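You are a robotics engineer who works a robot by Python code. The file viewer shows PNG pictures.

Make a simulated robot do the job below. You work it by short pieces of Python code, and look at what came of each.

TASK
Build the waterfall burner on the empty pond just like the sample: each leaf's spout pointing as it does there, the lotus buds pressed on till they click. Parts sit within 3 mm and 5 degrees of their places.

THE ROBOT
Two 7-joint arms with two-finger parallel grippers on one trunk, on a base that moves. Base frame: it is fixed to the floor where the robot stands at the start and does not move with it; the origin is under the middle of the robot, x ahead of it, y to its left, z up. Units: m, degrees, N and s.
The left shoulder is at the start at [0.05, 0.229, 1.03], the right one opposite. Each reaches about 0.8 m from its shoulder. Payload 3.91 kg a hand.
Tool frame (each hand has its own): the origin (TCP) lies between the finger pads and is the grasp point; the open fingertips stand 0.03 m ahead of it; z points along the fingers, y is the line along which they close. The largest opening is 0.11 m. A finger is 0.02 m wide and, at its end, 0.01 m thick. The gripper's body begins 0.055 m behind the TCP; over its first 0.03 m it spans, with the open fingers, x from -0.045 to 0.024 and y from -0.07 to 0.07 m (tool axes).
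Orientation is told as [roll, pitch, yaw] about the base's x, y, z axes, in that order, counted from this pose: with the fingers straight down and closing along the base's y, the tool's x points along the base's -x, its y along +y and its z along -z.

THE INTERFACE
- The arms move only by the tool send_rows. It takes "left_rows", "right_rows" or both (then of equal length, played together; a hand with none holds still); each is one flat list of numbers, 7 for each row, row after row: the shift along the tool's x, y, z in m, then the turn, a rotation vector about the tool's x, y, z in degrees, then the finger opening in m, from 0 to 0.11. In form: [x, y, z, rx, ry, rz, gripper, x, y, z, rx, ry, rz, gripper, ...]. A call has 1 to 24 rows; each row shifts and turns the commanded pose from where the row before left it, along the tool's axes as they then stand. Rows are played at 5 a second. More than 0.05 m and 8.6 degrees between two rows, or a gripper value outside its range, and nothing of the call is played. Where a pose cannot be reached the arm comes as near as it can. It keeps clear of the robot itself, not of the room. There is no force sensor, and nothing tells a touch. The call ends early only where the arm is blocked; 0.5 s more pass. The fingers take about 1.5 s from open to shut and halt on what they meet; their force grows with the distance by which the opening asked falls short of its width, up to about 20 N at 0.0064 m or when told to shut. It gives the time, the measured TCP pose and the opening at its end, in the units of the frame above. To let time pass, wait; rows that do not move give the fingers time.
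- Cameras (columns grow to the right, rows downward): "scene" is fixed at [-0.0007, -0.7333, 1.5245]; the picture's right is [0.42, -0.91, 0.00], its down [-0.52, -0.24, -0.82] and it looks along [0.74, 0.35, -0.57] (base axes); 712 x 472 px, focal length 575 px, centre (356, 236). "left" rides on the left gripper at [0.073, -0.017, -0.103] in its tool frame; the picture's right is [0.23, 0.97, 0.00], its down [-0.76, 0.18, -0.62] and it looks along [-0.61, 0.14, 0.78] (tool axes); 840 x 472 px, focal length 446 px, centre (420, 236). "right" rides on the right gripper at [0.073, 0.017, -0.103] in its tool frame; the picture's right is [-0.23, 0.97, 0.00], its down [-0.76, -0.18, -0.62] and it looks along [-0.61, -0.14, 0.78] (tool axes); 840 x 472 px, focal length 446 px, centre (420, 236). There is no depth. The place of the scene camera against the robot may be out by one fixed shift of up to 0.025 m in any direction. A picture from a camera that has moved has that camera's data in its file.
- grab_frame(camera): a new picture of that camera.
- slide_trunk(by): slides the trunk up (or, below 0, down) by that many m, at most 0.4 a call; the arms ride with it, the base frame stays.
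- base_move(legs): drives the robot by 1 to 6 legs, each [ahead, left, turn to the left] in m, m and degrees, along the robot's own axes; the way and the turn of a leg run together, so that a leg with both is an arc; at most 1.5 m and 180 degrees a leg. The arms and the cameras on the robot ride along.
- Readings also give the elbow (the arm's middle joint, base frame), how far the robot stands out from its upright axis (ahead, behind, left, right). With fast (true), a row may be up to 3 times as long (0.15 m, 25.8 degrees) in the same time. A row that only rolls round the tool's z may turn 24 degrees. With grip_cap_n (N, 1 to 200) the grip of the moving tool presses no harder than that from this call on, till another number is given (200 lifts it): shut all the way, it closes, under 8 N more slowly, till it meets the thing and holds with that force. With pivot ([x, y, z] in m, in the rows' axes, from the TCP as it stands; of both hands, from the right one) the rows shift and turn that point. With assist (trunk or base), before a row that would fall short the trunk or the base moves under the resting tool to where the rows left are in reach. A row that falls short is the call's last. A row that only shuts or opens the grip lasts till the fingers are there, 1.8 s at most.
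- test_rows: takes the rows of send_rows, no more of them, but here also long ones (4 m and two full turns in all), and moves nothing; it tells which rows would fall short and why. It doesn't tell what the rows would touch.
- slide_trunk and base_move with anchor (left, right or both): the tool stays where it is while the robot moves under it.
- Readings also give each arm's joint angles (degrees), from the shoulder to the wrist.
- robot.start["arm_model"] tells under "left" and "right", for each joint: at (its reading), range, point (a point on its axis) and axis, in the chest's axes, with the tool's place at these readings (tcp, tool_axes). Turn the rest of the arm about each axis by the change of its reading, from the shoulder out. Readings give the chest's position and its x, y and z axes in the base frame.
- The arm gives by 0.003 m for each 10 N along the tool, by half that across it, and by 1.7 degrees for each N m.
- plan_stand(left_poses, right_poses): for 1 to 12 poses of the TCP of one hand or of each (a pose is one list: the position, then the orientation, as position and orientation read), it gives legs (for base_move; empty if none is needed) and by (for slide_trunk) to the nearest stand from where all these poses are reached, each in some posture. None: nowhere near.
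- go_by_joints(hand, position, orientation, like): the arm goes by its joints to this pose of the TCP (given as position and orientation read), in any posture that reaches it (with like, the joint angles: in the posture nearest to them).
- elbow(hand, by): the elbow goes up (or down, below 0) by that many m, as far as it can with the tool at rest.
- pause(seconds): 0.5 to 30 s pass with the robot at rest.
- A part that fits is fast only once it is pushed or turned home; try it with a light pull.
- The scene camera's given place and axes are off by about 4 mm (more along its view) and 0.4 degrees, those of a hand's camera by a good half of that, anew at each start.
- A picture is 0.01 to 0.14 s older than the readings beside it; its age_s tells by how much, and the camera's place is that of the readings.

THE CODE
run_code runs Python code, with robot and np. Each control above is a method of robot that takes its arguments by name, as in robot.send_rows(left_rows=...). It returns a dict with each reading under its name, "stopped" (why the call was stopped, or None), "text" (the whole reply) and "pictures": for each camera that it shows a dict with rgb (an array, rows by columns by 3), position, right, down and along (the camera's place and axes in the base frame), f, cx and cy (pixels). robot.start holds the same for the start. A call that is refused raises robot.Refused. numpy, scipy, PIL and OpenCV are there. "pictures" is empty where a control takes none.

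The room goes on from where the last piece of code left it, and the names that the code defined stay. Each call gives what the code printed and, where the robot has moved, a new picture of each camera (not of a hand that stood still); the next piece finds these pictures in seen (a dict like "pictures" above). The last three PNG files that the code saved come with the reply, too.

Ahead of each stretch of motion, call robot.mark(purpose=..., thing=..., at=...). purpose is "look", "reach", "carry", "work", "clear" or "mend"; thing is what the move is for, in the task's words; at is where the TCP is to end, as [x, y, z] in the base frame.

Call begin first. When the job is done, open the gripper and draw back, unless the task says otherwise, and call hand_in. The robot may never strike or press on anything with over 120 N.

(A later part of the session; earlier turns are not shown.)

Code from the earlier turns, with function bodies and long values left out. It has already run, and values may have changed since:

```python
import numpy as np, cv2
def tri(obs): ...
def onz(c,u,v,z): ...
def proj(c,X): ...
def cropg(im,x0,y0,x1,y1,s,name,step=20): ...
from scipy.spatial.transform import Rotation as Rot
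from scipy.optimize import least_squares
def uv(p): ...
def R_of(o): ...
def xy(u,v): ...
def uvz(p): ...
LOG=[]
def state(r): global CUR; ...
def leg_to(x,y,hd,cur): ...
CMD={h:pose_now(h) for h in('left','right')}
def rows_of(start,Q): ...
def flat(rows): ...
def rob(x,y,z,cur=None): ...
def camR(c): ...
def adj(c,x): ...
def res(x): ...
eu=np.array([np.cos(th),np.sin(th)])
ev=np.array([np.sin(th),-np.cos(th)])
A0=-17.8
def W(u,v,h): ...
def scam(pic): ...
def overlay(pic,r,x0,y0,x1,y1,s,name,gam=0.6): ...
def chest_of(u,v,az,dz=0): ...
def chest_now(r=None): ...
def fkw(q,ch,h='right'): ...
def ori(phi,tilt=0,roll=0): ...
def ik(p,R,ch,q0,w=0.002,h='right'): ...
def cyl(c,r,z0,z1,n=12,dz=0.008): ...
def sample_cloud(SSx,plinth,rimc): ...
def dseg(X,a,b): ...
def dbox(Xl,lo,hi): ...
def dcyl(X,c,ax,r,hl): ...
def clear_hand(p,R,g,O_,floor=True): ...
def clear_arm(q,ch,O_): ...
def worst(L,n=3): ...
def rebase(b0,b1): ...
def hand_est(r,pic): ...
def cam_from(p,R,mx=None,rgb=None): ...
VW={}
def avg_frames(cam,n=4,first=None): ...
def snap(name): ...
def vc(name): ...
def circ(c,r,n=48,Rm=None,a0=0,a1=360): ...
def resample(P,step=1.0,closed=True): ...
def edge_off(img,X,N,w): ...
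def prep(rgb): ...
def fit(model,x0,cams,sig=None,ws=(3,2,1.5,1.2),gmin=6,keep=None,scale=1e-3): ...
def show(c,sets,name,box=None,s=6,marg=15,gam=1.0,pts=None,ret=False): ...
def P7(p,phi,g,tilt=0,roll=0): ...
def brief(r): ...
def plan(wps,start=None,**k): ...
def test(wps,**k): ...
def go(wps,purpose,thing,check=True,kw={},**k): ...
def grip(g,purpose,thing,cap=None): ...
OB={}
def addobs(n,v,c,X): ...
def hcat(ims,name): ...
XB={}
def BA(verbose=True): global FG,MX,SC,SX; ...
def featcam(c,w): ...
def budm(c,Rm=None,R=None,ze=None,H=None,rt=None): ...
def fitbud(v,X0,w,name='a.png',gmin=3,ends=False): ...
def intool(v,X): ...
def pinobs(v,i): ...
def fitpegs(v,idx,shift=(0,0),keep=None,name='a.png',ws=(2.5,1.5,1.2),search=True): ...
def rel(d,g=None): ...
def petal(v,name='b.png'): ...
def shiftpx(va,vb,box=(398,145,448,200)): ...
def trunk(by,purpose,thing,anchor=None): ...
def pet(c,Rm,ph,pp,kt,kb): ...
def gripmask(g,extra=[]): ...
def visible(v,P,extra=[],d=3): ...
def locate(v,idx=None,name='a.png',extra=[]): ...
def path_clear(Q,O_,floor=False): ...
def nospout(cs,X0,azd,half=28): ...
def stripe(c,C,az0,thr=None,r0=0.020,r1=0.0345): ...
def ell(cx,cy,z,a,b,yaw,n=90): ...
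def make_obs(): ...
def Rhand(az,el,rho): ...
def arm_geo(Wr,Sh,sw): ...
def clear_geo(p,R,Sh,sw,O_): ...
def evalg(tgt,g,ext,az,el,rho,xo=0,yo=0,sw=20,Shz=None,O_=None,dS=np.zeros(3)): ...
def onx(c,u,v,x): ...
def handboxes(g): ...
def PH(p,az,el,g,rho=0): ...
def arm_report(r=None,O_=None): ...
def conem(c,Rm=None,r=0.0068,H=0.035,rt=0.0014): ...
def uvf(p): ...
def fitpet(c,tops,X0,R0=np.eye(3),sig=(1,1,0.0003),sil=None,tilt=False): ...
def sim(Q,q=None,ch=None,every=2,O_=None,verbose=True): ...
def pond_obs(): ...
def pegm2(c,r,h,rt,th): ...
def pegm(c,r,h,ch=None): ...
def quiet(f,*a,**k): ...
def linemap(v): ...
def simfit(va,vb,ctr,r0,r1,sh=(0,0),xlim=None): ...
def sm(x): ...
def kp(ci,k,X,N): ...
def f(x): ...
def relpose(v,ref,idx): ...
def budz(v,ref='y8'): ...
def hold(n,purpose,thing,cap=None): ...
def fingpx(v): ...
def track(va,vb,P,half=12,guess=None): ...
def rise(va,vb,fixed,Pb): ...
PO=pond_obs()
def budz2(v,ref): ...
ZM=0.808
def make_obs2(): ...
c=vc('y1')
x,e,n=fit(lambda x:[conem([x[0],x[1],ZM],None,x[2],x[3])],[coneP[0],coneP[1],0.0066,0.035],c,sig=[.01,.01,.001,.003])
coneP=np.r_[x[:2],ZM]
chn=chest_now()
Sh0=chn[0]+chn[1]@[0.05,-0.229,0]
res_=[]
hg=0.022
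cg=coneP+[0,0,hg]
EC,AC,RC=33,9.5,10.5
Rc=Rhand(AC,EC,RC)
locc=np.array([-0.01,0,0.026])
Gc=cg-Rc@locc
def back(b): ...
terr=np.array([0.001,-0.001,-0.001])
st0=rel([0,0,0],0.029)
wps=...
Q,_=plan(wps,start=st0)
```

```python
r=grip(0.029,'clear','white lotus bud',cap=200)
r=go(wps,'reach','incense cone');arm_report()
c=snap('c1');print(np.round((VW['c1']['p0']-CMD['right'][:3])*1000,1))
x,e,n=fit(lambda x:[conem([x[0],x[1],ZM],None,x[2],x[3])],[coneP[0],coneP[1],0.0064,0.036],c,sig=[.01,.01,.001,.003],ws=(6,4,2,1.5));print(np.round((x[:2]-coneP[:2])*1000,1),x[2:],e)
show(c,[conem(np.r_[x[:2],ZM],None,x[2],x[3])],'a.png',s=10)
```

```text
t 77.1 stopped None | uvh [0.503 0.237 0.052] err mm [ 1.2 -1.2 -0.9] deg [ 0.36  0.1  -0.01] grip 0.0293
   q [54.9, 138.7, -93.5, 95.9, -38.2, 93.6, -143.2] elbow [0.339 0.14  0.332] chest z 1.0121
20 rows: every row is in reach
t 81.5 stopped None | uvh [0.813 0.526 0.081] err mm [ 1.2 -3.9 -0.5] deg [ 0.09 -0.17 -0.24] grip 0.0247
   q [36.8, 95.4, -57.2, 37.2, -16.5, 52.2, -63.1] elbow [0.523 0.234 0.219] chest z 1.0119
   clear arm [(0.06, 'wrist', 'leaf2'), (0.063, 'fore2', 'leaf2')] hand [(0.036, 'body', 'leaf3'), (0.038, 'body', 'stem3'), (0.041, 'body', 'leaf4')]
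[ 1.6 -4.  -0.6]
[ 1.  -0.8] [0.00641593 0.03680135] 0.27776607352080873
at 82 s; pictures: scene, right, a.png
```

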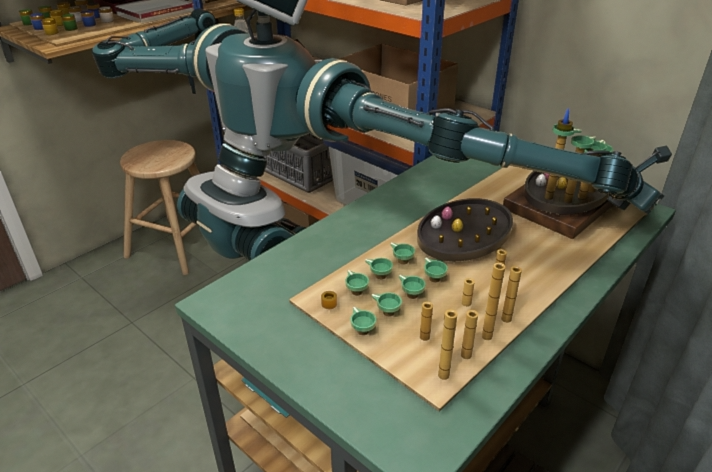

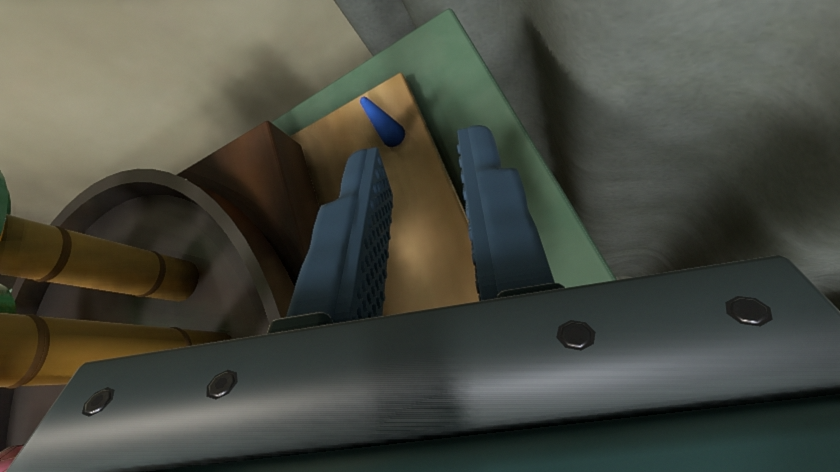

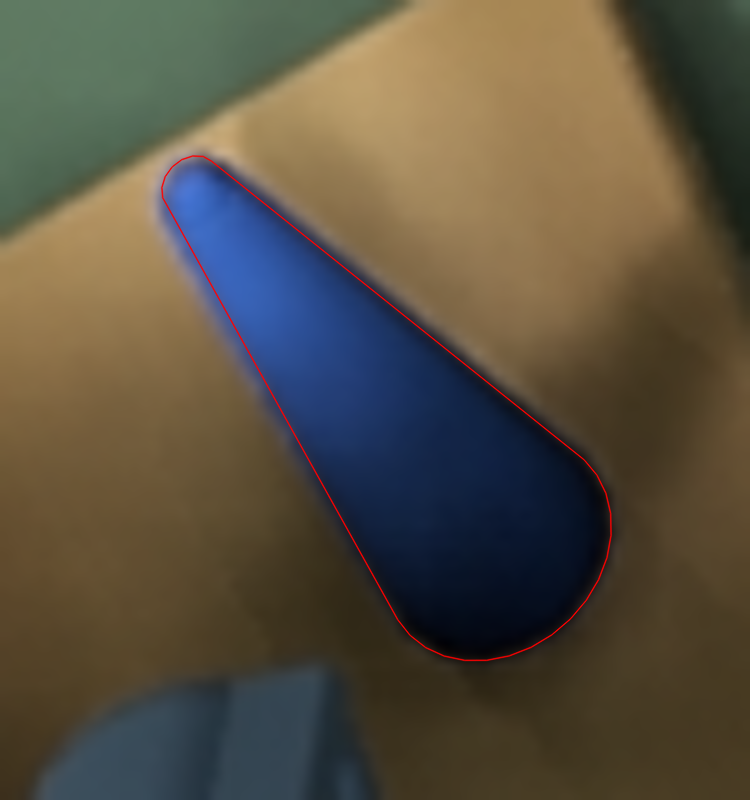

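```python
coneP=np.r_[coneP[:2]+0.7*(x[:2]-coneP[:2]),ZM];cg=coneP+[0,0,hg];Gc=cg-Rc@locc
terr=np.array([0.0015,-0.003,-0.001])
r=go([(PH(Gc+back(0.02)-terr,AC,EC,0.02,RC),0,0.05)],'reach','incense cone');arm_report()
c=snap('c2');print(np.round((VW['c2']['p0']-CMD['right'][:3])*1000,1))
def conem(c,Rm=None,r=0.0064,H=0.0365,rt=0.0018):
    Rm=np.eye(3) if Rm is None else Rm;c=np.asarray(c,float)
    return np.vstack([circ(c,r,32,Rm),circ(c+Rm[:,2]*(H-rt*0.8),rt,16,Rm),circ(c+Rm[:,2]*(H-rt*0.25),rt*0.65,12,Rm),c+Rm[:,2]*H])
gm=gripmask(VW['c2']['grip']);kp=lambda ci,k,X,N:cv2.dilate(gm,np.ones((3,3),np.uint8))[X[:,1].round().astype(int),X[:,0].round().astype(int)]==0
x,e,n=fit(lambda x:[conem([x[0],x[1],ZM],None,x[2],x[3])],[coneP[0],coneP[1],0.0064,0.0365],c,sig=[.01,.01,.0003,.001],ws=(6,4,2,1.5),keep=kp);print(np.round((x[:2]-coneP[:2])*1000,1),x[2:],e)
show(c,[conem(np.r_[x[:2],ZM],None,x[2],x[3])],'a.png',s=10,gam=0.7);print('grip point in tool',np.round(intool('c2',np.r_[x[:2],ZM+hg])*1000,1))
```

```text
7 rows: every row is in reach
t 83.5 stopped None | uvh [0.861 0.515 0.055] err mm [ 0.9 -1.5 -1.7] deg [ 0.13 -0.21 -0.16] grip 0.0208
   q [41.1, 86.8, -49.0, 33.9, -33.0, 50.2, -57.7] elbow [0.55  0.233 0.19 ] chest z 1.0119
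   clear arm [(0.024, 'fore2', 'leaf2'), (0.028, 'wrist', 'leaf2')] hand [(0.015, 'body', 'rim'), (0.016, 'bump', 'rim'), (0.019, 'body', 'stem3')]
[ 1.4 -1.5 -1.8]
[0.6 1.3] [0.00658058 0.03574988] 0.08439885259326729
grip point in tool [-8.2 -6.8 47.7]
at 84 s; pictures: scene, right, a.png
```

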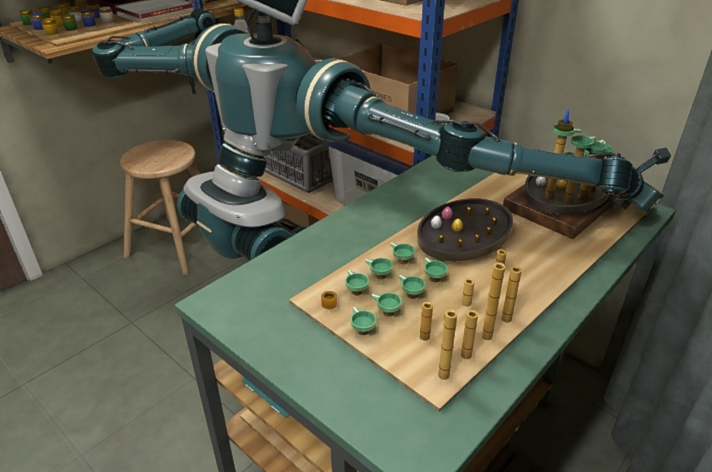

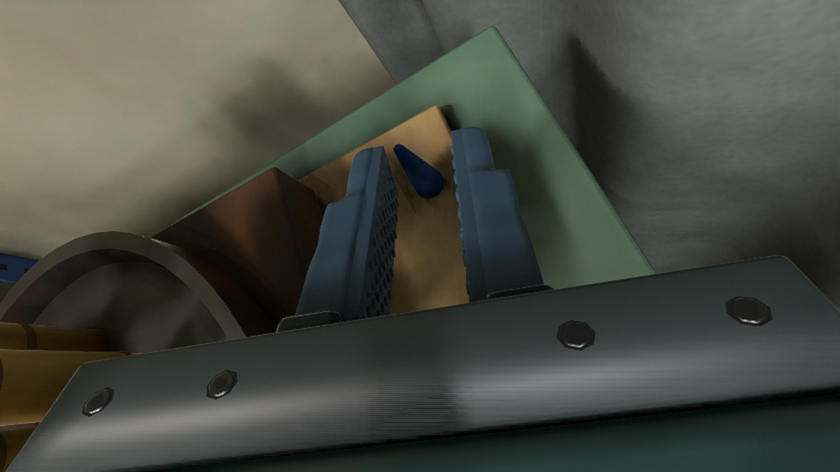

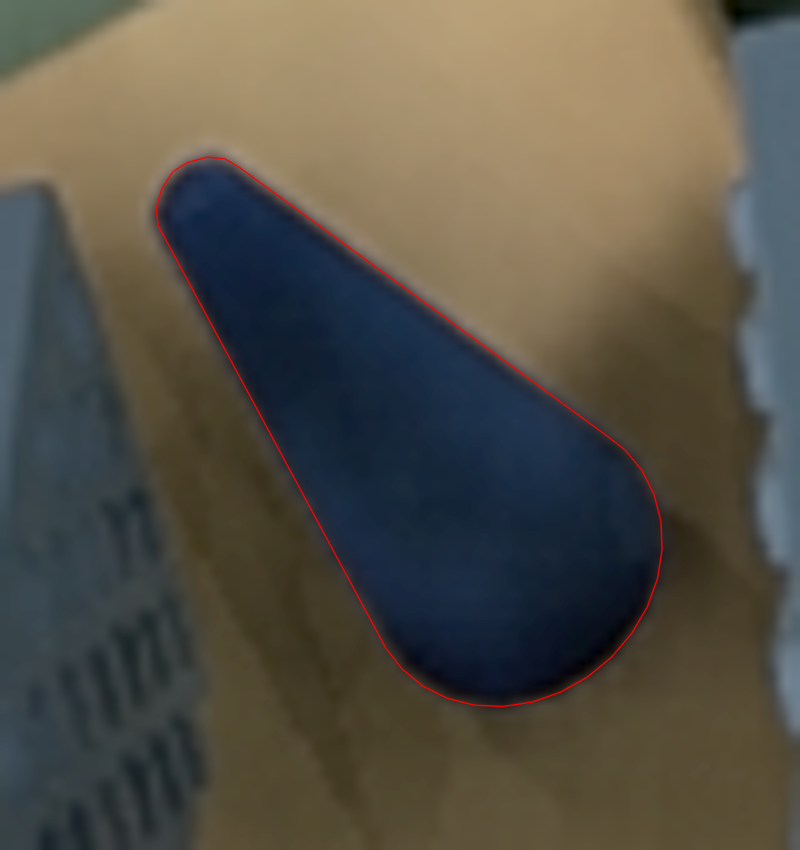

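```python
Rn=VW['c2']['R'];lt=intool('c2',np.r_[x[:2],ZM+hg]);dl=lt-locc;cone_now=np.r_[x[:2],ZM]
r=go([(rel(Rn@[0.001,dl[1]*0.75,0.006]),0.004,0.03),(rel(Rn@dl),0,0.025)],'reach','incense cone');arm_report()
c=snap('c3');print(np.round((VW['c3']['p0']-CMD['right'][:3])*1000,1))
x,e,n=fit(lambda x:[conem([x[0],x[1],ZM],None,0.0065,0.036)],cone_now[:2],c,ws=(6,4,2,1.5),keep=kp);print(np.round((x[:2]-cone_now[:2])*1000,1),e)
show(c,[conem(np.r_[x[:2],ZM],None,0.0065,0.036)],'a.png',s=10,gam=0.7);print('grip point in tool',np.round(intool('c3',np.r_[x[:2],ZM+hg])*1000,1))
```

```text
5 rows: every row is in reach
t 85.0 stopped None | uvh [0.881 0.512 0.046] err mm [ 0.4 -1.  -1.4] deg [ 0.09 -0.17 -0.24] grip 0.0208
   q [46.3, 82.3, -47.9, 30.5, -40.6, 50.7, -56.3] elbow [0.572 0.23  0.179] chest z 1.0119
   clear arm [(0.012, 'fore2', 'leaf2'), (0.013, 'fore2', 'stem2')] hand [(0.006, 'body', 'rim'), (0.01, 'bump', 'rim'), (0.016, 'body', 'stem4')]
[ 1.3 -1.3 -1.6]
[ 0.4 -0.4] 0.25396224246131993
grip point in tool [-9.7  0.2 26.8]
at 85 s; pictures: scene, right, a.png
```

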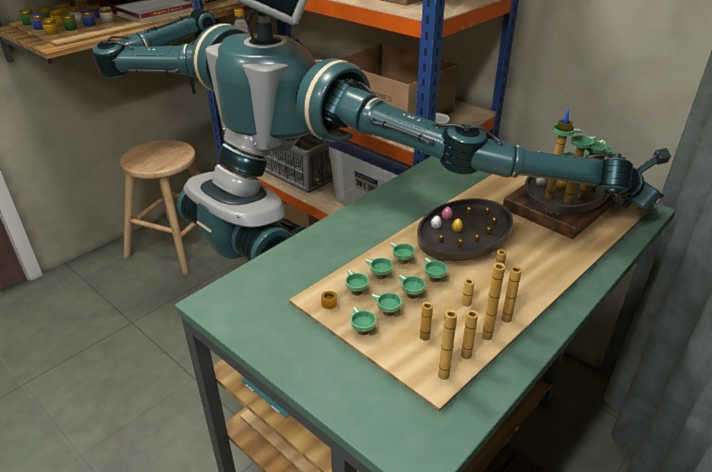

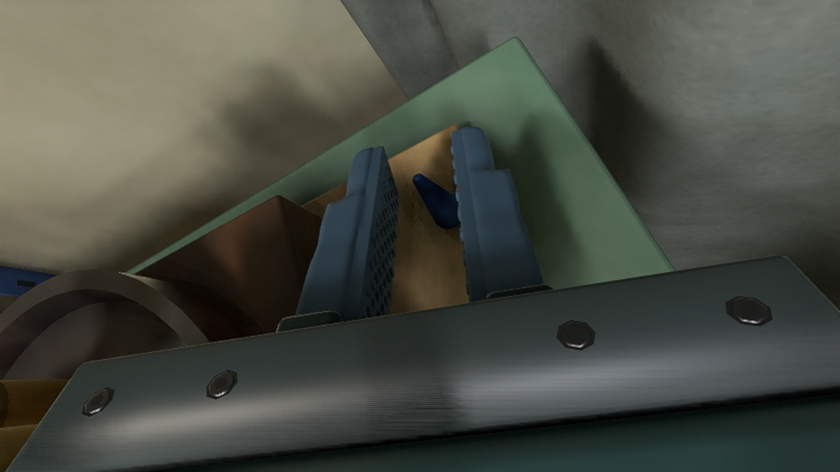

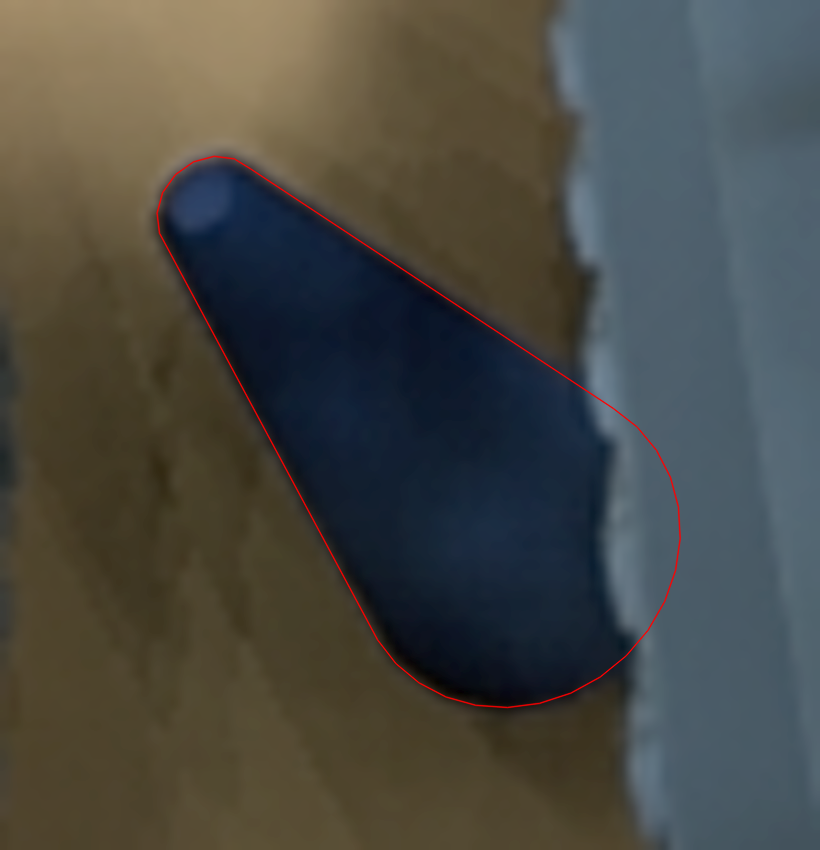

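```python
cone_now=np.r_[x[:2],ZM]
r=grip(0.0,'reach','incense cone',cap=5)
c=snap('c4');cropg((255*(c['rgb']/255.)**0.6).astype(np.uint8),385,140,485,245,9,'a.png',10)
show(c,[conem(cone_now,None,0.0065,0.036)],'b.png',s=10,gam=0.6)
```

```text
t 86.5 stopped None | uvh [0.882 0.511 0.046] err mm [ 0.8 -0.7 -1.8] deg [ 0.13 -0.21 -0.16] grip 0.0061
   q [46.4, 82.3, -47.9, 30.6, -40.7, 50.7, -56.2] elbow [0.572 0.23  0.179] chest z 1.0119
at 87 s; pictures: scene, right, a.png, b.png
```

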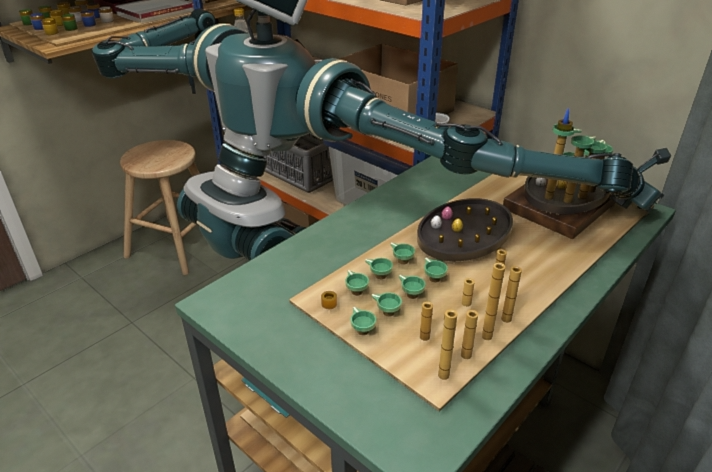

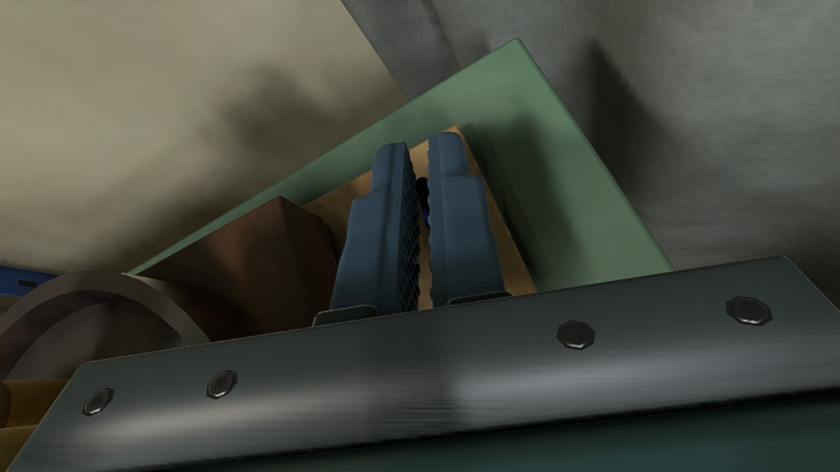

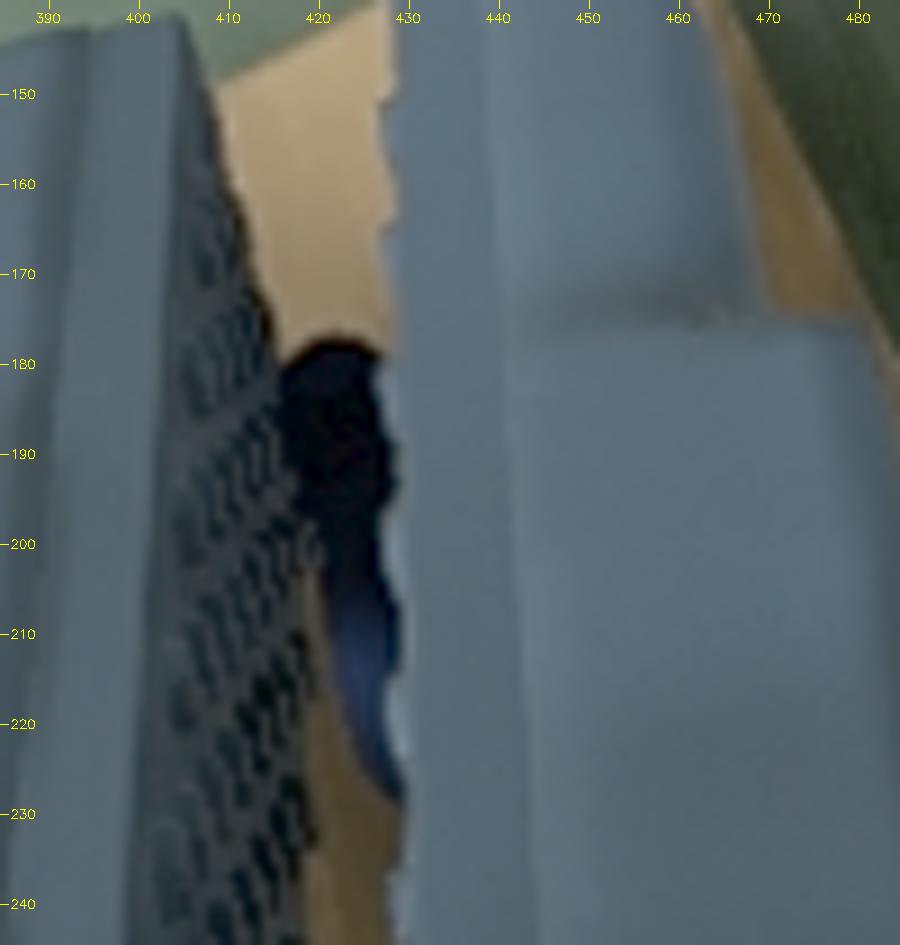

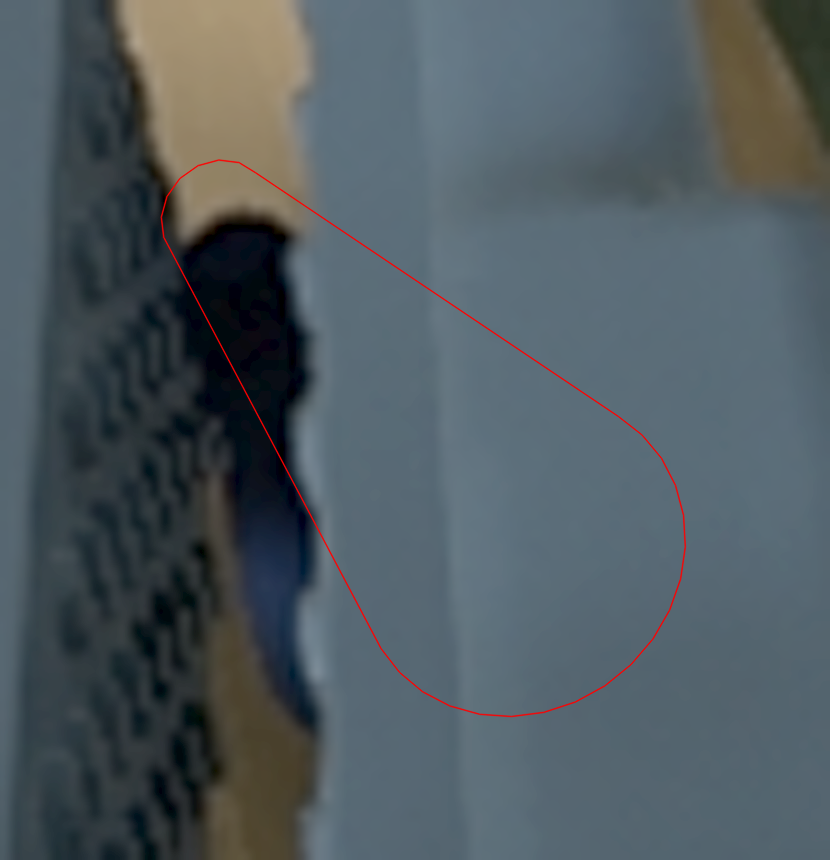

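```python
wps=[(rel([0,0,0.006]+back(0.003)),0.005,0.03),(rel(back(0.05)+[0,0,0.003]),0.02,0.06),(rel(back(0.16)),0,0.12)]
Q,_=plan(wps);_=sim(Q,every=3)
r=go(wps,'carry','incense cone');arm_report()
c=snap('c5');cropg((255*(c['rgb']/255.)**0.6).astype(np.uint8),385,140,485,245,9,'a.png',10)
```

```text
0 [ 46.  84. -48.  33. -40.  50. -55.] e 0.0 elbow [0.563 0.231 0.181] [(0.01, 'fore2', 'leaf2')] [(0.011, 'bump', 'rim')]
3 [ 40.  90. -51.  37. -30.  50. -58.] e 0.0 elbow [0.539 0.234 0.201] [(0.028, 'fore2', 'leaf2')] [(0.021, 'bump', 'rim')]
6 [ 39.  98. -61.  41. -15.  51. -63.] e 0.0 elbow [0.511 0.232 0.231] [(0.061, 'wrist', 'leaf2')] [(0.032, 'body', 'leaf3')]
9 [ 43. 105. -71.  41.  -6.  57. -67.] e 0.0 elbow [0.482 0.227 0.255] [(0.118, 'wrist', 'leaf2')] [(0.06, 'body', 'leaf3')]
11 [ 45. 107. -74.  40.  -4.  60. -69.] e 0.0 elbow [0.472 0.224 0.261] [(0.142, 'fore1', 'leaf1')] [(0.071, 'body', 'leaf2')]
12 rows: every row is in reach
t 89.3 stopped None | uvh [0.721 0.538 0.126] err mm [-0.8 -2.4 -1.2] deg [ 0.13 -0.21 -0.16] grip 0.0062
   q [41.1, 106.5, -73.3, 38.2, -0.9, 60.9, -69.7] elbow [0.476 0.226 0.262] chest z 1.0119
   clear arm [(0.139, 'fore1', 'leaf1'), (0.142, 'fore2', 'leaf1')] hand [(0.074, 'body', 'leaf2'), (0.084, 'body', 'leaf3'), (0.086, 'body', 'stem2')]
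at 89 s; pictures: scene, right, a.png
```

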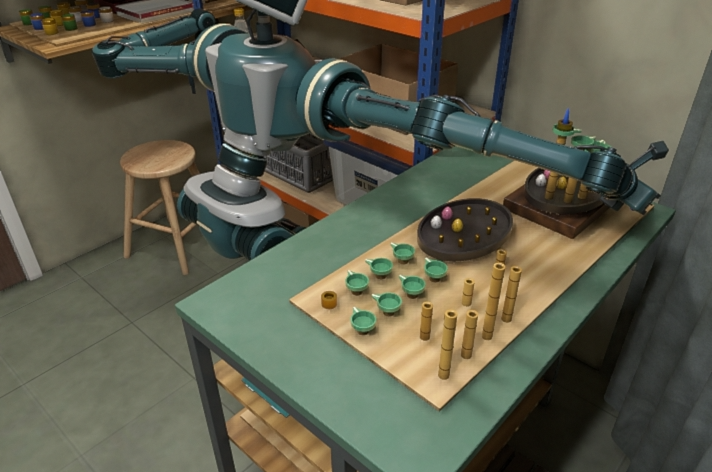

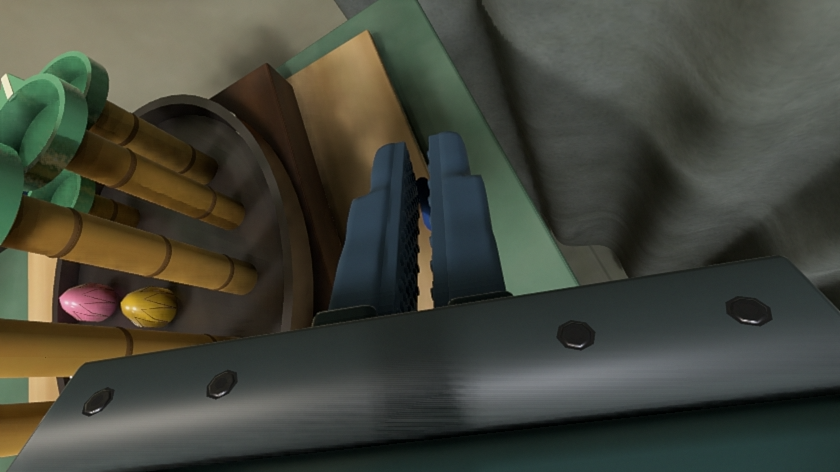

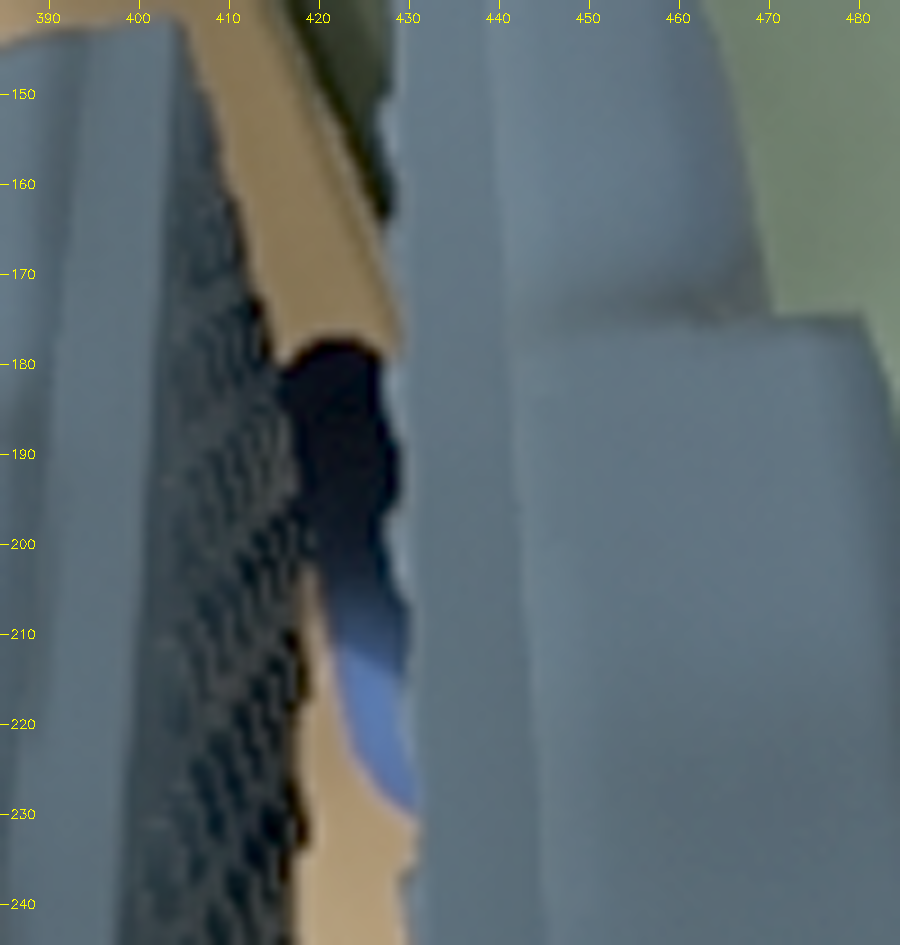

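```python
ch_=cam_from(np.zeros(3),np.eye(3))
cpts=np.array([(416.3,180.2),(418.5,178.2),(422,177.1),(425,177.9),(426.5,179.2),(419.8,200),(420.4,205),(421.2,210),(422.2,215),(423,220),(425,225),(428,228.3),(430.5,229.7)])
R4=VW['c4']['R'];up0=R4.T@[0,0,1.];gp0=intool('c3',cone_now+[0,0,hg])
def conepose(x):
    Rm=Rot.from_rotvec(R4.T@[x[3],x[4],0]).as_matrix()@R4.T;return gp0+x[:3]-Rm[:,2]*hg,Rm
Nn=np.stack([np.cos(np.linspace(0,2*np.pi,360,endpoint=False)),np.sin(np.linspace(0,2*np.pi,360,endpoint=False))],1)
def f(x):
    b,Rm=conepose(x);q=proj(ch_,conem(b,Rm,0.0065,0.036));hs=(Nn@q.T).max(1)
    return np.r_[(cpts@Nn.T-hs).max(1)/0.4,x[0]/0.0008,(gp0[1]+x[1])/0.0005,x[2]/0.0008]
s_=least_squares(f,np.zeros(5),x_scale=[1e-3]*3+[.05,.05]);cb,cR=conepose(s_.x);print(np.round(s_.x[:3]*1000,1),np.degrees(s_.x[3:]),s_.cost,np.round(np.sqrt(np.diag(np.linalg.inv(s_.jac.T@s_.jac)))*[1e3,1e3,1e3,57,57],2))
print('base in tool',np.round(cb*1000,1),'axis',np.round(cR[:,2],3),'was',np.round(up0,3))
cc=dict(ch_);cc['rgb']=VW['c5']['rgb'];show(cc,[conem(cb,cR,0.0065,0.036)],'a.png',s=10,gam=0.6)
chN=chest_of(0.33,-0.312,25,0.14);print('shoulder',uvz(chN[0]+chN[1]@[0.05,-0.229,0]))
q=np.array([70,100,-90,70,-70,80,-80.])
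for nm,u,v,h,ph in [('G',0.496,0.386,0.046,170),('B',0.192,0.47,0.147,200),('D',0.313,0.474,0.167,200),('Dup',0.313,0.474,0.25,200),('E',0.374,0.477,0.126,160),('la',0.243,0.231,0.05,90),('laup',0.243,0.231,0.2,150),('cup',0.183,0.219,0.04,180),('p6',0.618,0.277,0.10,52),('p7',0.593,0.245,0.08,173),('p1',0.465,0.264,0.26,249)]:
    q1,e=ik(W(u,v,h),R_of(ori(ph)),chN,np.r_[q[:6],ph-200],0.02);print(nm,np.round(q1),round(e,1),uvz(fkw(q1,chN)[2][3]))
```

```text
[-1.  -0.7 -0.7] [ 5.95635303 -5.45810481] 3.193140705488429 [0.43 0.11 0.66 0.21 0.38]
base in tool [-28.8  -0.1  38.6] axis [ 0.822 -0.019 -0.569] was [ 0.825 -0.158 -0.543]
shoulder [ 0.279 -0.083  0.363]
G [ 73.  71. -92.  66. -88.  72. -40.] 0.0 [0.26  0.225 0.329]
B [ 71. 101. -84.  55. -80.  82. -52.] 0.0 [0.117 0.182 0.377]
D [ 80.  89. -81.  56. -90.  89. -38.] 0.0 [0.172 0.208 0.362]
Dup [  93.   87.  -75.   53. -101.  104.  -40.] 0.0 [0.183 0.212 0.37 ]
E [ 80.  79. -88.  50. -86.  83. -75.] 0.0 [0.219 0.221 0.351]
la [  67.  122. -105.  120.  -97.   54. -117.] 0.0 [0.037 0.104 0.418]
laup [ 74. 134. -79. 125. -81.  83. -63.] 0.0 [0.005 0.051 0.424]
cup [  67.  130. -111.  119.  -96.   49.  -37.] 0.0 [0.015 0.068 0.429]
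p6 [  82.   60.  -91.   78.  -92.   81. -135.] 0.0 [0.326 0.223 0.338]
p7 [ 78.  64. -91.  89. -95.  78.  -7.] 0.0 [0.299 0.225 0.332]
p1 [ 89.  87. -74. 105. -86. 105.  62.] 0.0 [0.18  0.211 0.369]
at 89 s; pictures: a.png
```

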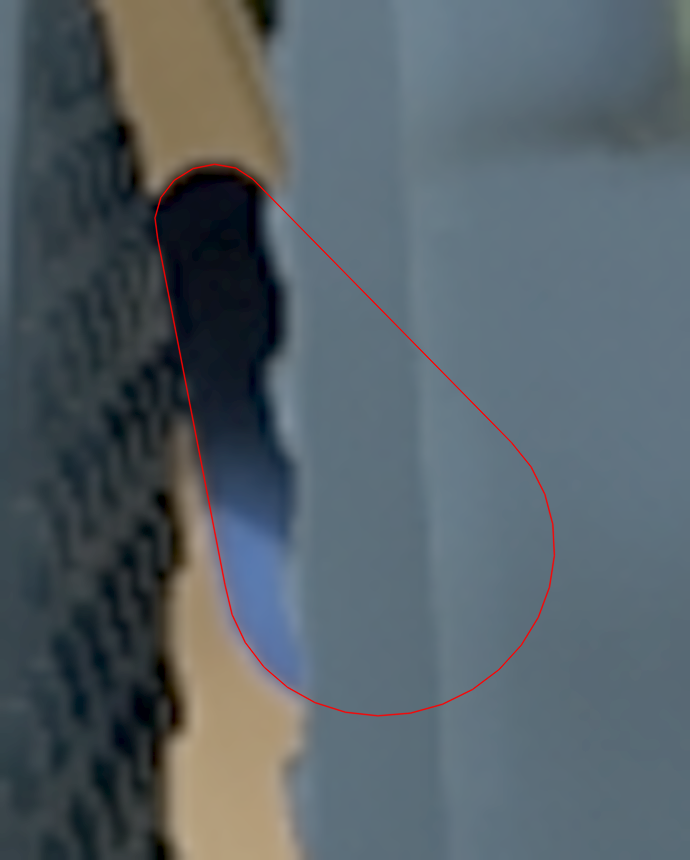

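```python
r=trunk(0.155,'carry','incense cone')
def heading(r=None):
    r=r or CUR;a=r['chest axes'];return float(np.degrees(np.arctan2(a[0][1],a[0][0])))
b0=np.array([*np.mean([L['robot x, y, heading'][:2] for L in LOG[2:]],0),np.mean([heading(L) for L in LOG[2:]])]);print(b0,uv(b0))
t1=xy(0.406,-0.312);t2=xy(0.33,-0.312);h2=A0-25;h1=0.5*(b0[2]+h2)
legs=[leg_to(t1[0],t1[1],h1,b0),leg_to(t2[0],t2[1],h2,[t1[0],t1[1],h1])];print(legs)
old={h:CMD[h].copy() for h in CMD};rebase(b0,np.array([t2[0],t2[1],h2]))
robot.mark(purpose='carry',thing='incense cone',at=[round(float(x),3) for x in CMD['right'][:3]])
r=state(robot.base_move(legs=legs));print(r['text'])
NLOG4=len(LOG)-1;STAND=4
b1=np.array([*(0.5*(np.array(r['robot x, y, heading'][:2])+r['chest position'][:2])),heading()]);print(b1,uv(b1))
CMD.update({h:old[h].copy() for h in old});rebase(b0,b1);brief(r)
c=snap('c6')
```

```text
t 91.7 stopped None | uvh [0.723 0.537 0.28 ] err mm [ 1.2 -2.7 -2.6] deg [ 0.13 -0.21 -0.16] grip 0.0062
   q [38.8, 106.7, -73.2, 38.4, 1.5, 60.8, -70.6] elbow [0.478 0.225 0.418] chest z 1.1659
[  1.143        0.05360862 -19.09842514] [ 0.482 -0.307]
[[-0.07651386618810836, -0.004382297383198516, -11.850787431194036], [-0.07195532638348635, -0.024881056320866075, -11.850787431194036]]
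time: 94.1
left_position: [1.4201, 0.3404, 1.0167]
left_orientation: [-0.1, 0.0, 16.9]
left_gripper_width: 0.1102
left_joint angles: [92.0, 133.2, -81.0, 138.5, 97.0, -97.9, 65.5]
left_elbow: [1.2081, 0.5502, 1.1608]
right_position: [0.6173, -0.6842, 1.0866]
right_orientation: [-16.0, 55.4, 109.7]
right_gripper_width: 0.0062
right_joint angles: [38.5, 106.8, -72.9, 38.4, 1.3, 60.8, -70.4]
right_elbow: [0.6431, -0.2915, 1.2255]
trunk travel left (down, up): [-0.386, 0.117]
robot x, y, heading: [0.9961, 0.1061, -43.0]
stands out: [0.295, 0.295, 0.531, 0.891]
chest position: [0.9978, 0.106, 1.1665]
chest axes: [[0.7318, -0.6815, -0.0002], [0.6815, 0.7318, -0.0001], [0.0002, -0.0001, 1.0]]
[  0.99695      0.10605    -42.96167708] [ 0.327 -0.312]
t 94.1 stopped None | uvh [0.207 0.556 0.28 ] err mm [ 1.8 -2.9 -2.5] deg [ 0.2  -0.12 -0.08] grip 0.0062
   q [38.5, 106.8, -72.9, 38.4, 1.3, 60.8, -70.4] elbow [0.112 0.175 0.419] chest z 1.1665
at 94 s; pictures: scene, right, left
```

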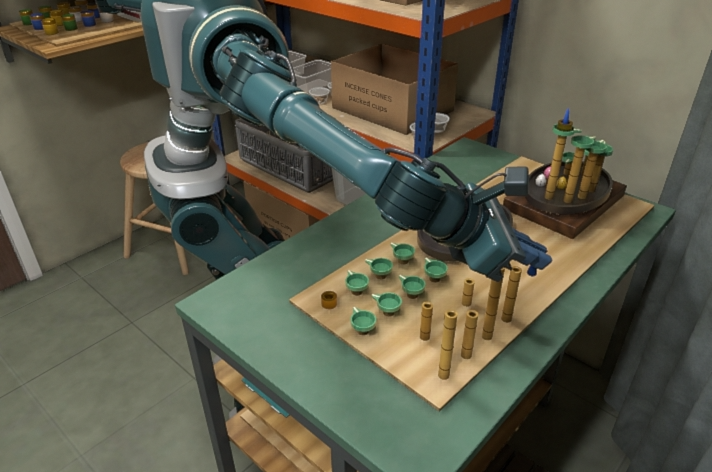

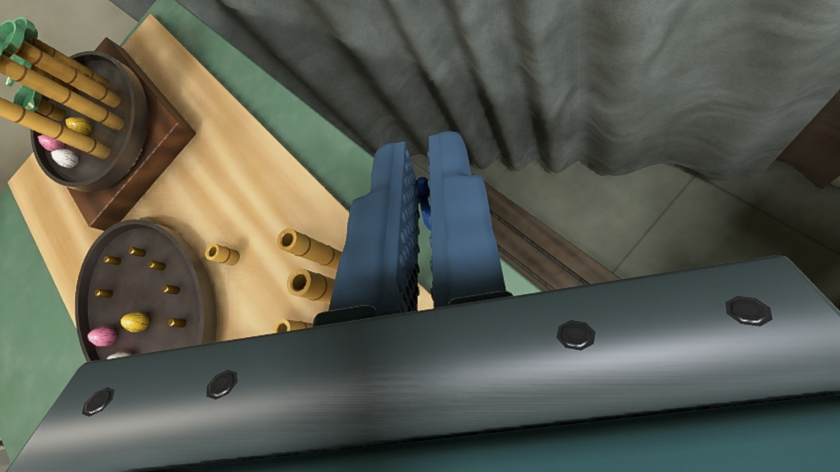

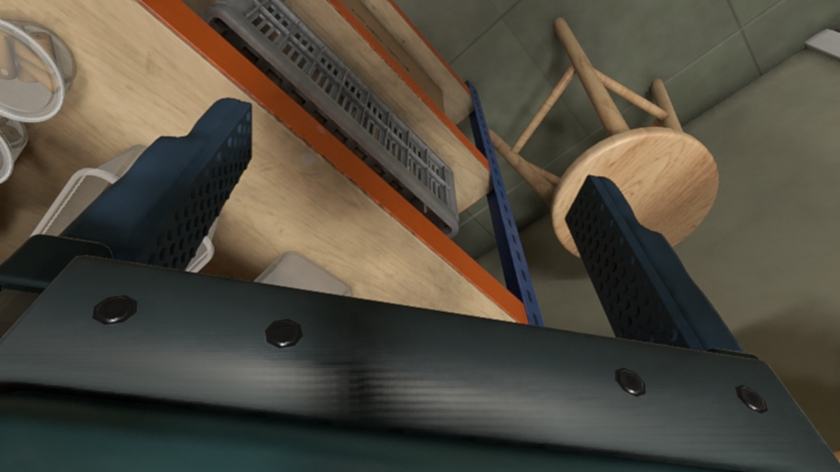

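```python
def mat_obs():
    O_={}
    for k,(u,v,h) in dict(A=(0.236,0.397,0.074),B=(0.187,0.471,0.134),C=(0.249,0.474,0.094),D=(0.308,0.475,0.154),E=(0.369,0.478,0.114),F=(0.355,0.400,0.054),G=(0.496,0.386,0.034)).items():
        O_[k]=cyl(W(u,v,0),0.009,ZM,ZM+h,8,0.01)
    O_['leaves']=np.vstack([cyl(W(u,v,0),0.022,ZM+0.028,ZM+0.029,12) for u,v in [(0.243,0.231),(0.31,0.233),(0.376,0.236),(0.175,0.31),(0.241,0.312),(0.307,0.314),(0.373,0.315)]])
    return O_
MO=mat_obs()
cupP=np.r_[XB['cup'][:2],ZM];print(uvz(XB['cup']))
EC2,RC2,AC2=34.7,1.3,-30;Rc2=Rhand(AC2,EC2,RC2);print(Rc2@cR[:,2])
fwc=np.r_[Rc2[:2,2]/np.linalg.norm(Rc2[:2,2]),0]
Gcup=cupP+[0,0,0.013]-Rc2@cb
wps=[(PH(W(0.14,0.40,0.24),-10,EC2,0,5),0.1),(PH(Gcup-0.06*fwc+[0,0,0.035],AC2,EC2,0,RC2),0,0.18)]
Q,_=plan(wps);_=sim(Q,O_=MO,every=3)
if test(wps+[(PH(Gcup,AC2,EC2,0,RC2),)]):
    r=go(wps,'carry','incense cone');arm_report(O_=MO)
    c=snap('c7');print(np.round((VW['c7']['p0']-CMD['right'][:3])*1000,1))
```

```text
[0.185 0.219 0.022]
[7.55219356e-04 7.03465956e-04 9.99999467e-01]
0 [ 40. 108. -75.  40.   2.  62. -73.] e 0.0 elbow [0.106 0.169 0.422] [(0.224, 'wrist', 'B')] [(0.139, 't-', 'D')]
3 [ 50. 110. -90.  39.   5.  83. -91.] e 0.0 elbow [0.088 0.157 0.416] [(0.239, 'wrist', 'B')] [(0.1, 't+', 'B')]
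6 [  58.  114. -104.   46.    2.   96. -114.] e 0.0 elbow [0.066 0.139 0.415] [(0.241, 'fore2', 'B')] [(0.084, 't+', 'B')]
9 [  63.  118. -118.   59.   -3.   94. -133.] e 0.0 elbow [0.046 0.119 0.41 ] [(0.204, 'wrist', 'B')] [(0.091, 't+', 'leaves')]
12 [  68.  119. -128.   66.   -7.   90. -145.] e 0.0 elbow [0.04  0.114 0.399] [(0.193, 'wrist', 'B')] [(0.05, 't+', 'leaves')]
15 rows: every row is in reach
13 rows: every row is in reach
t 97.0 stopped None | uvh [0.122 0.259 0.094] err mm [ 1.5 -2.1 -1.4] deg [ 0.2  -0.09  0.25] grip 0.0061
   q [68.4, 118.3, -128.3, 65.5, -7.4, 89.8, -144.5] elbow [0.043 0.116 0.399] chest z 1.1665
   clear arm [(0.189, 'wrist', 'B'), (0.205, 'fore2', 'B')] hand [(0.053, 't+', 'leaves'), (0.064, 'f+', 'leaves'), (0.065, 't-', 'leaves')]
[ 2.1 -2.  -1.6]
at 97 s; pictures: scene, right
```

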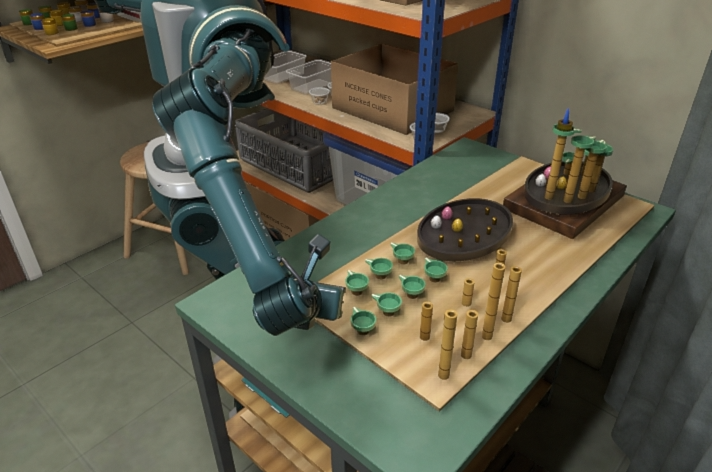

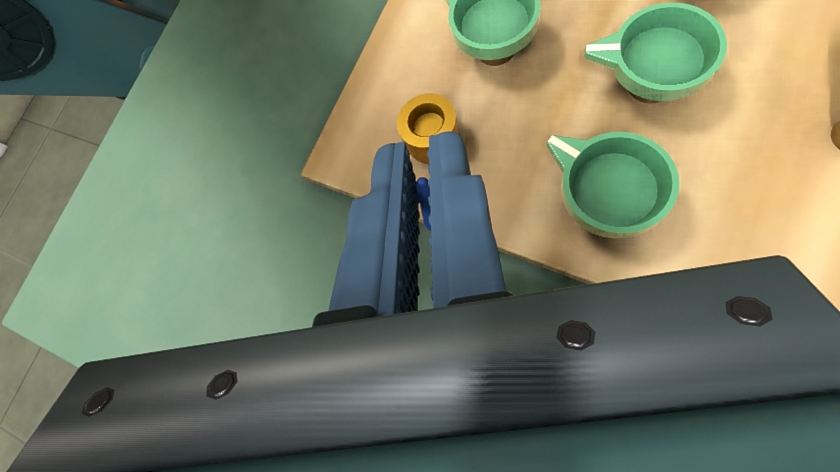

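```python
c=vc('c7');c1=vc('v1')
cropg(c['rgb'],385,80,475,240,7,'a.png',10)
X0,e=tri([(c,426.5,119),(c1,128,146)]);print(np.round(X0,4),e,np.round(XB['cup'],4))
gm=cv2.dilate(gripmask(0.0062),np.ones((3,3),np.uint8))
def kp(ci,k,X,N):return np.ones(len(X),bool) if ci else gm[X[:,1].round().astype(int),X[:,0].round().astype(int)]==0
def cupm(x):return [circ(x[:3],x[3]),np.vstack([circ(x[:3],x[4]),circ(x[:3]-[0,0,x[5]],x[4])])]
x,e,n=fit(cupm,[*X0,0.0085,0.0145,0.021],[c,c1],keep=kp,ws=(4,3,2,1.5));print(np.round(x,4),e)
z,e,n=fit(lambda z:[circ(x[:3]-[0,0,z[0]],z[1])],[0.008,0.008],[c],keep=lambda ci,k,X,N:N[:,1]<-0.2,ws=(5,3,2,1.5),sig=[0.01,0.001]);print('recess',z,e)
CUPX=x.copy();CUPD=z[0]
hcat([show(cc_,cupm(x)+[circ(x[:3]-[0,0,z[0]],z[1])],None,s=7,ret=True) for cc_ in(c,c1)],'b.png')
LV={}
for k,q in [('l0',(621,181)),('lb',(671,43))]:
    P=onz(c,*q,0.8368);x_,e,n=fit(lambda x:[circ(x[:3],0.0192)],P,c,sig=[.01,.01,.003],ws=(4,3,2,1.2));LV[k]=x_;print(k,np.round(x_,4),uvz(x_),e)
```

```text
[ 0.6992 -0.3563  0.8284] [0.0005 0.0005] [ 0.6988 -0.356   0.8283]
[ 0.6993 -0.3559  0.8288  0.009   0.0144  0.0195] 0.15837592685321056
recess [0.00743211 0.00802811] 0.22317258274357776
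l0 [ 0.6624 -0.4394  0.8386] [0.175 0.31  0.032] 0.10191131262965314
lb [ 0.7237 -0.4616  0.8387] [0.241 0.312 0.032] 0.11771843770426926
at 97 s; pictures: a.png, b.png
```

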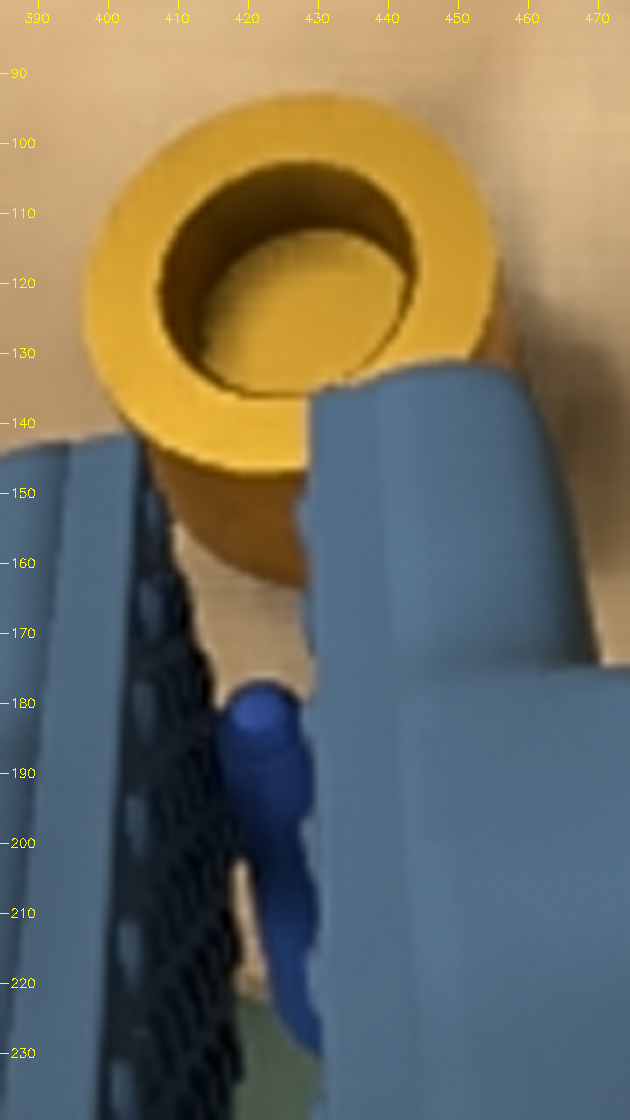

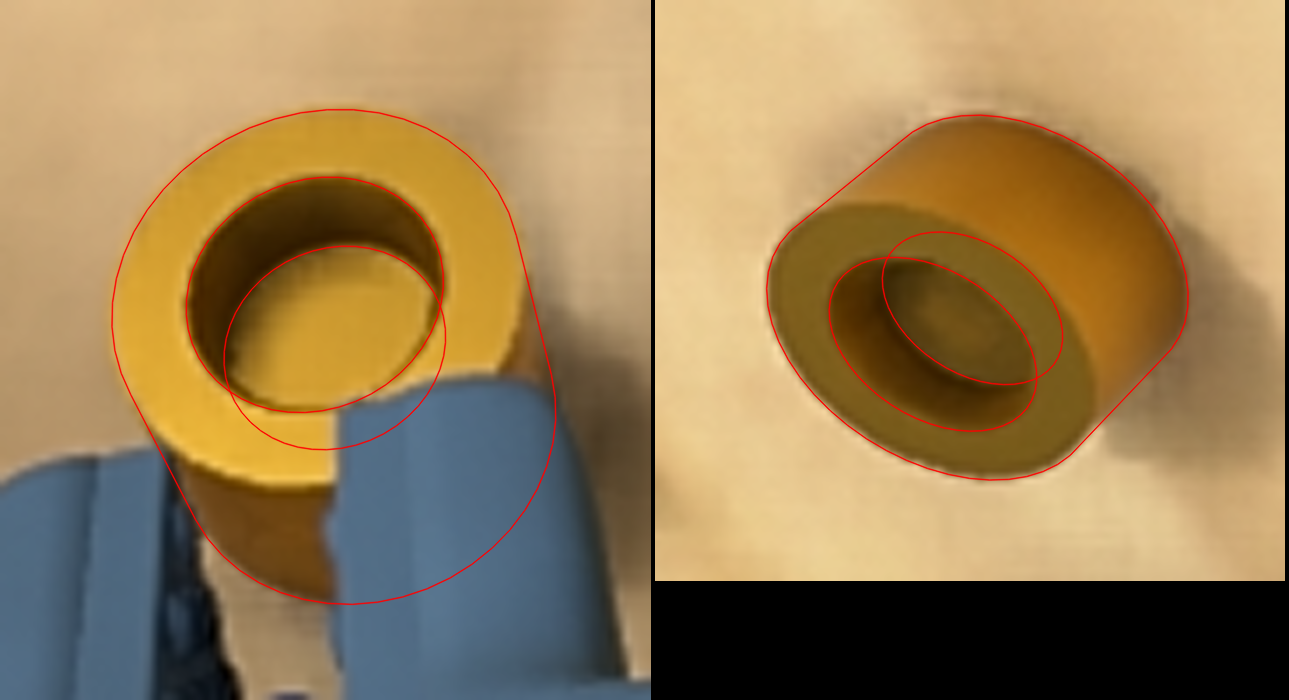

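```python
import inspect
from PIL import Image
c=snap('c8')
Image.fromarray(np.clip(c['rgb'],0,255).astype(np.uint8)).resize((1680,944),Image.LANCZOS).save('a.png')
sp=robot.grab_frame(camera='scene')['pictures']['scene']
Image.fromarray(sp['rgb']).resize((1424,944),Image.LANCZOS).save('b.png')
print(VW['c8']['p'],VW['c7']['p'],VW['c7']['p0'], VW['c8']['p']+VW['c8']['R']@cb, CUPX)
```

```text
[ 0.62734924 -0.37455238  0.90004832] [ 0.62734924 -0.37455238  0.90004832] [ 0.62734924 -0.37455238  0.90004832] [ 0.6422131  -0.37040051  0.85443766] [ 0.69931992 -0.35594306  0.82881085  0.00903363  0.01436783  0.0195271 ]
at 97 s; pictures: a.png, b.png
```

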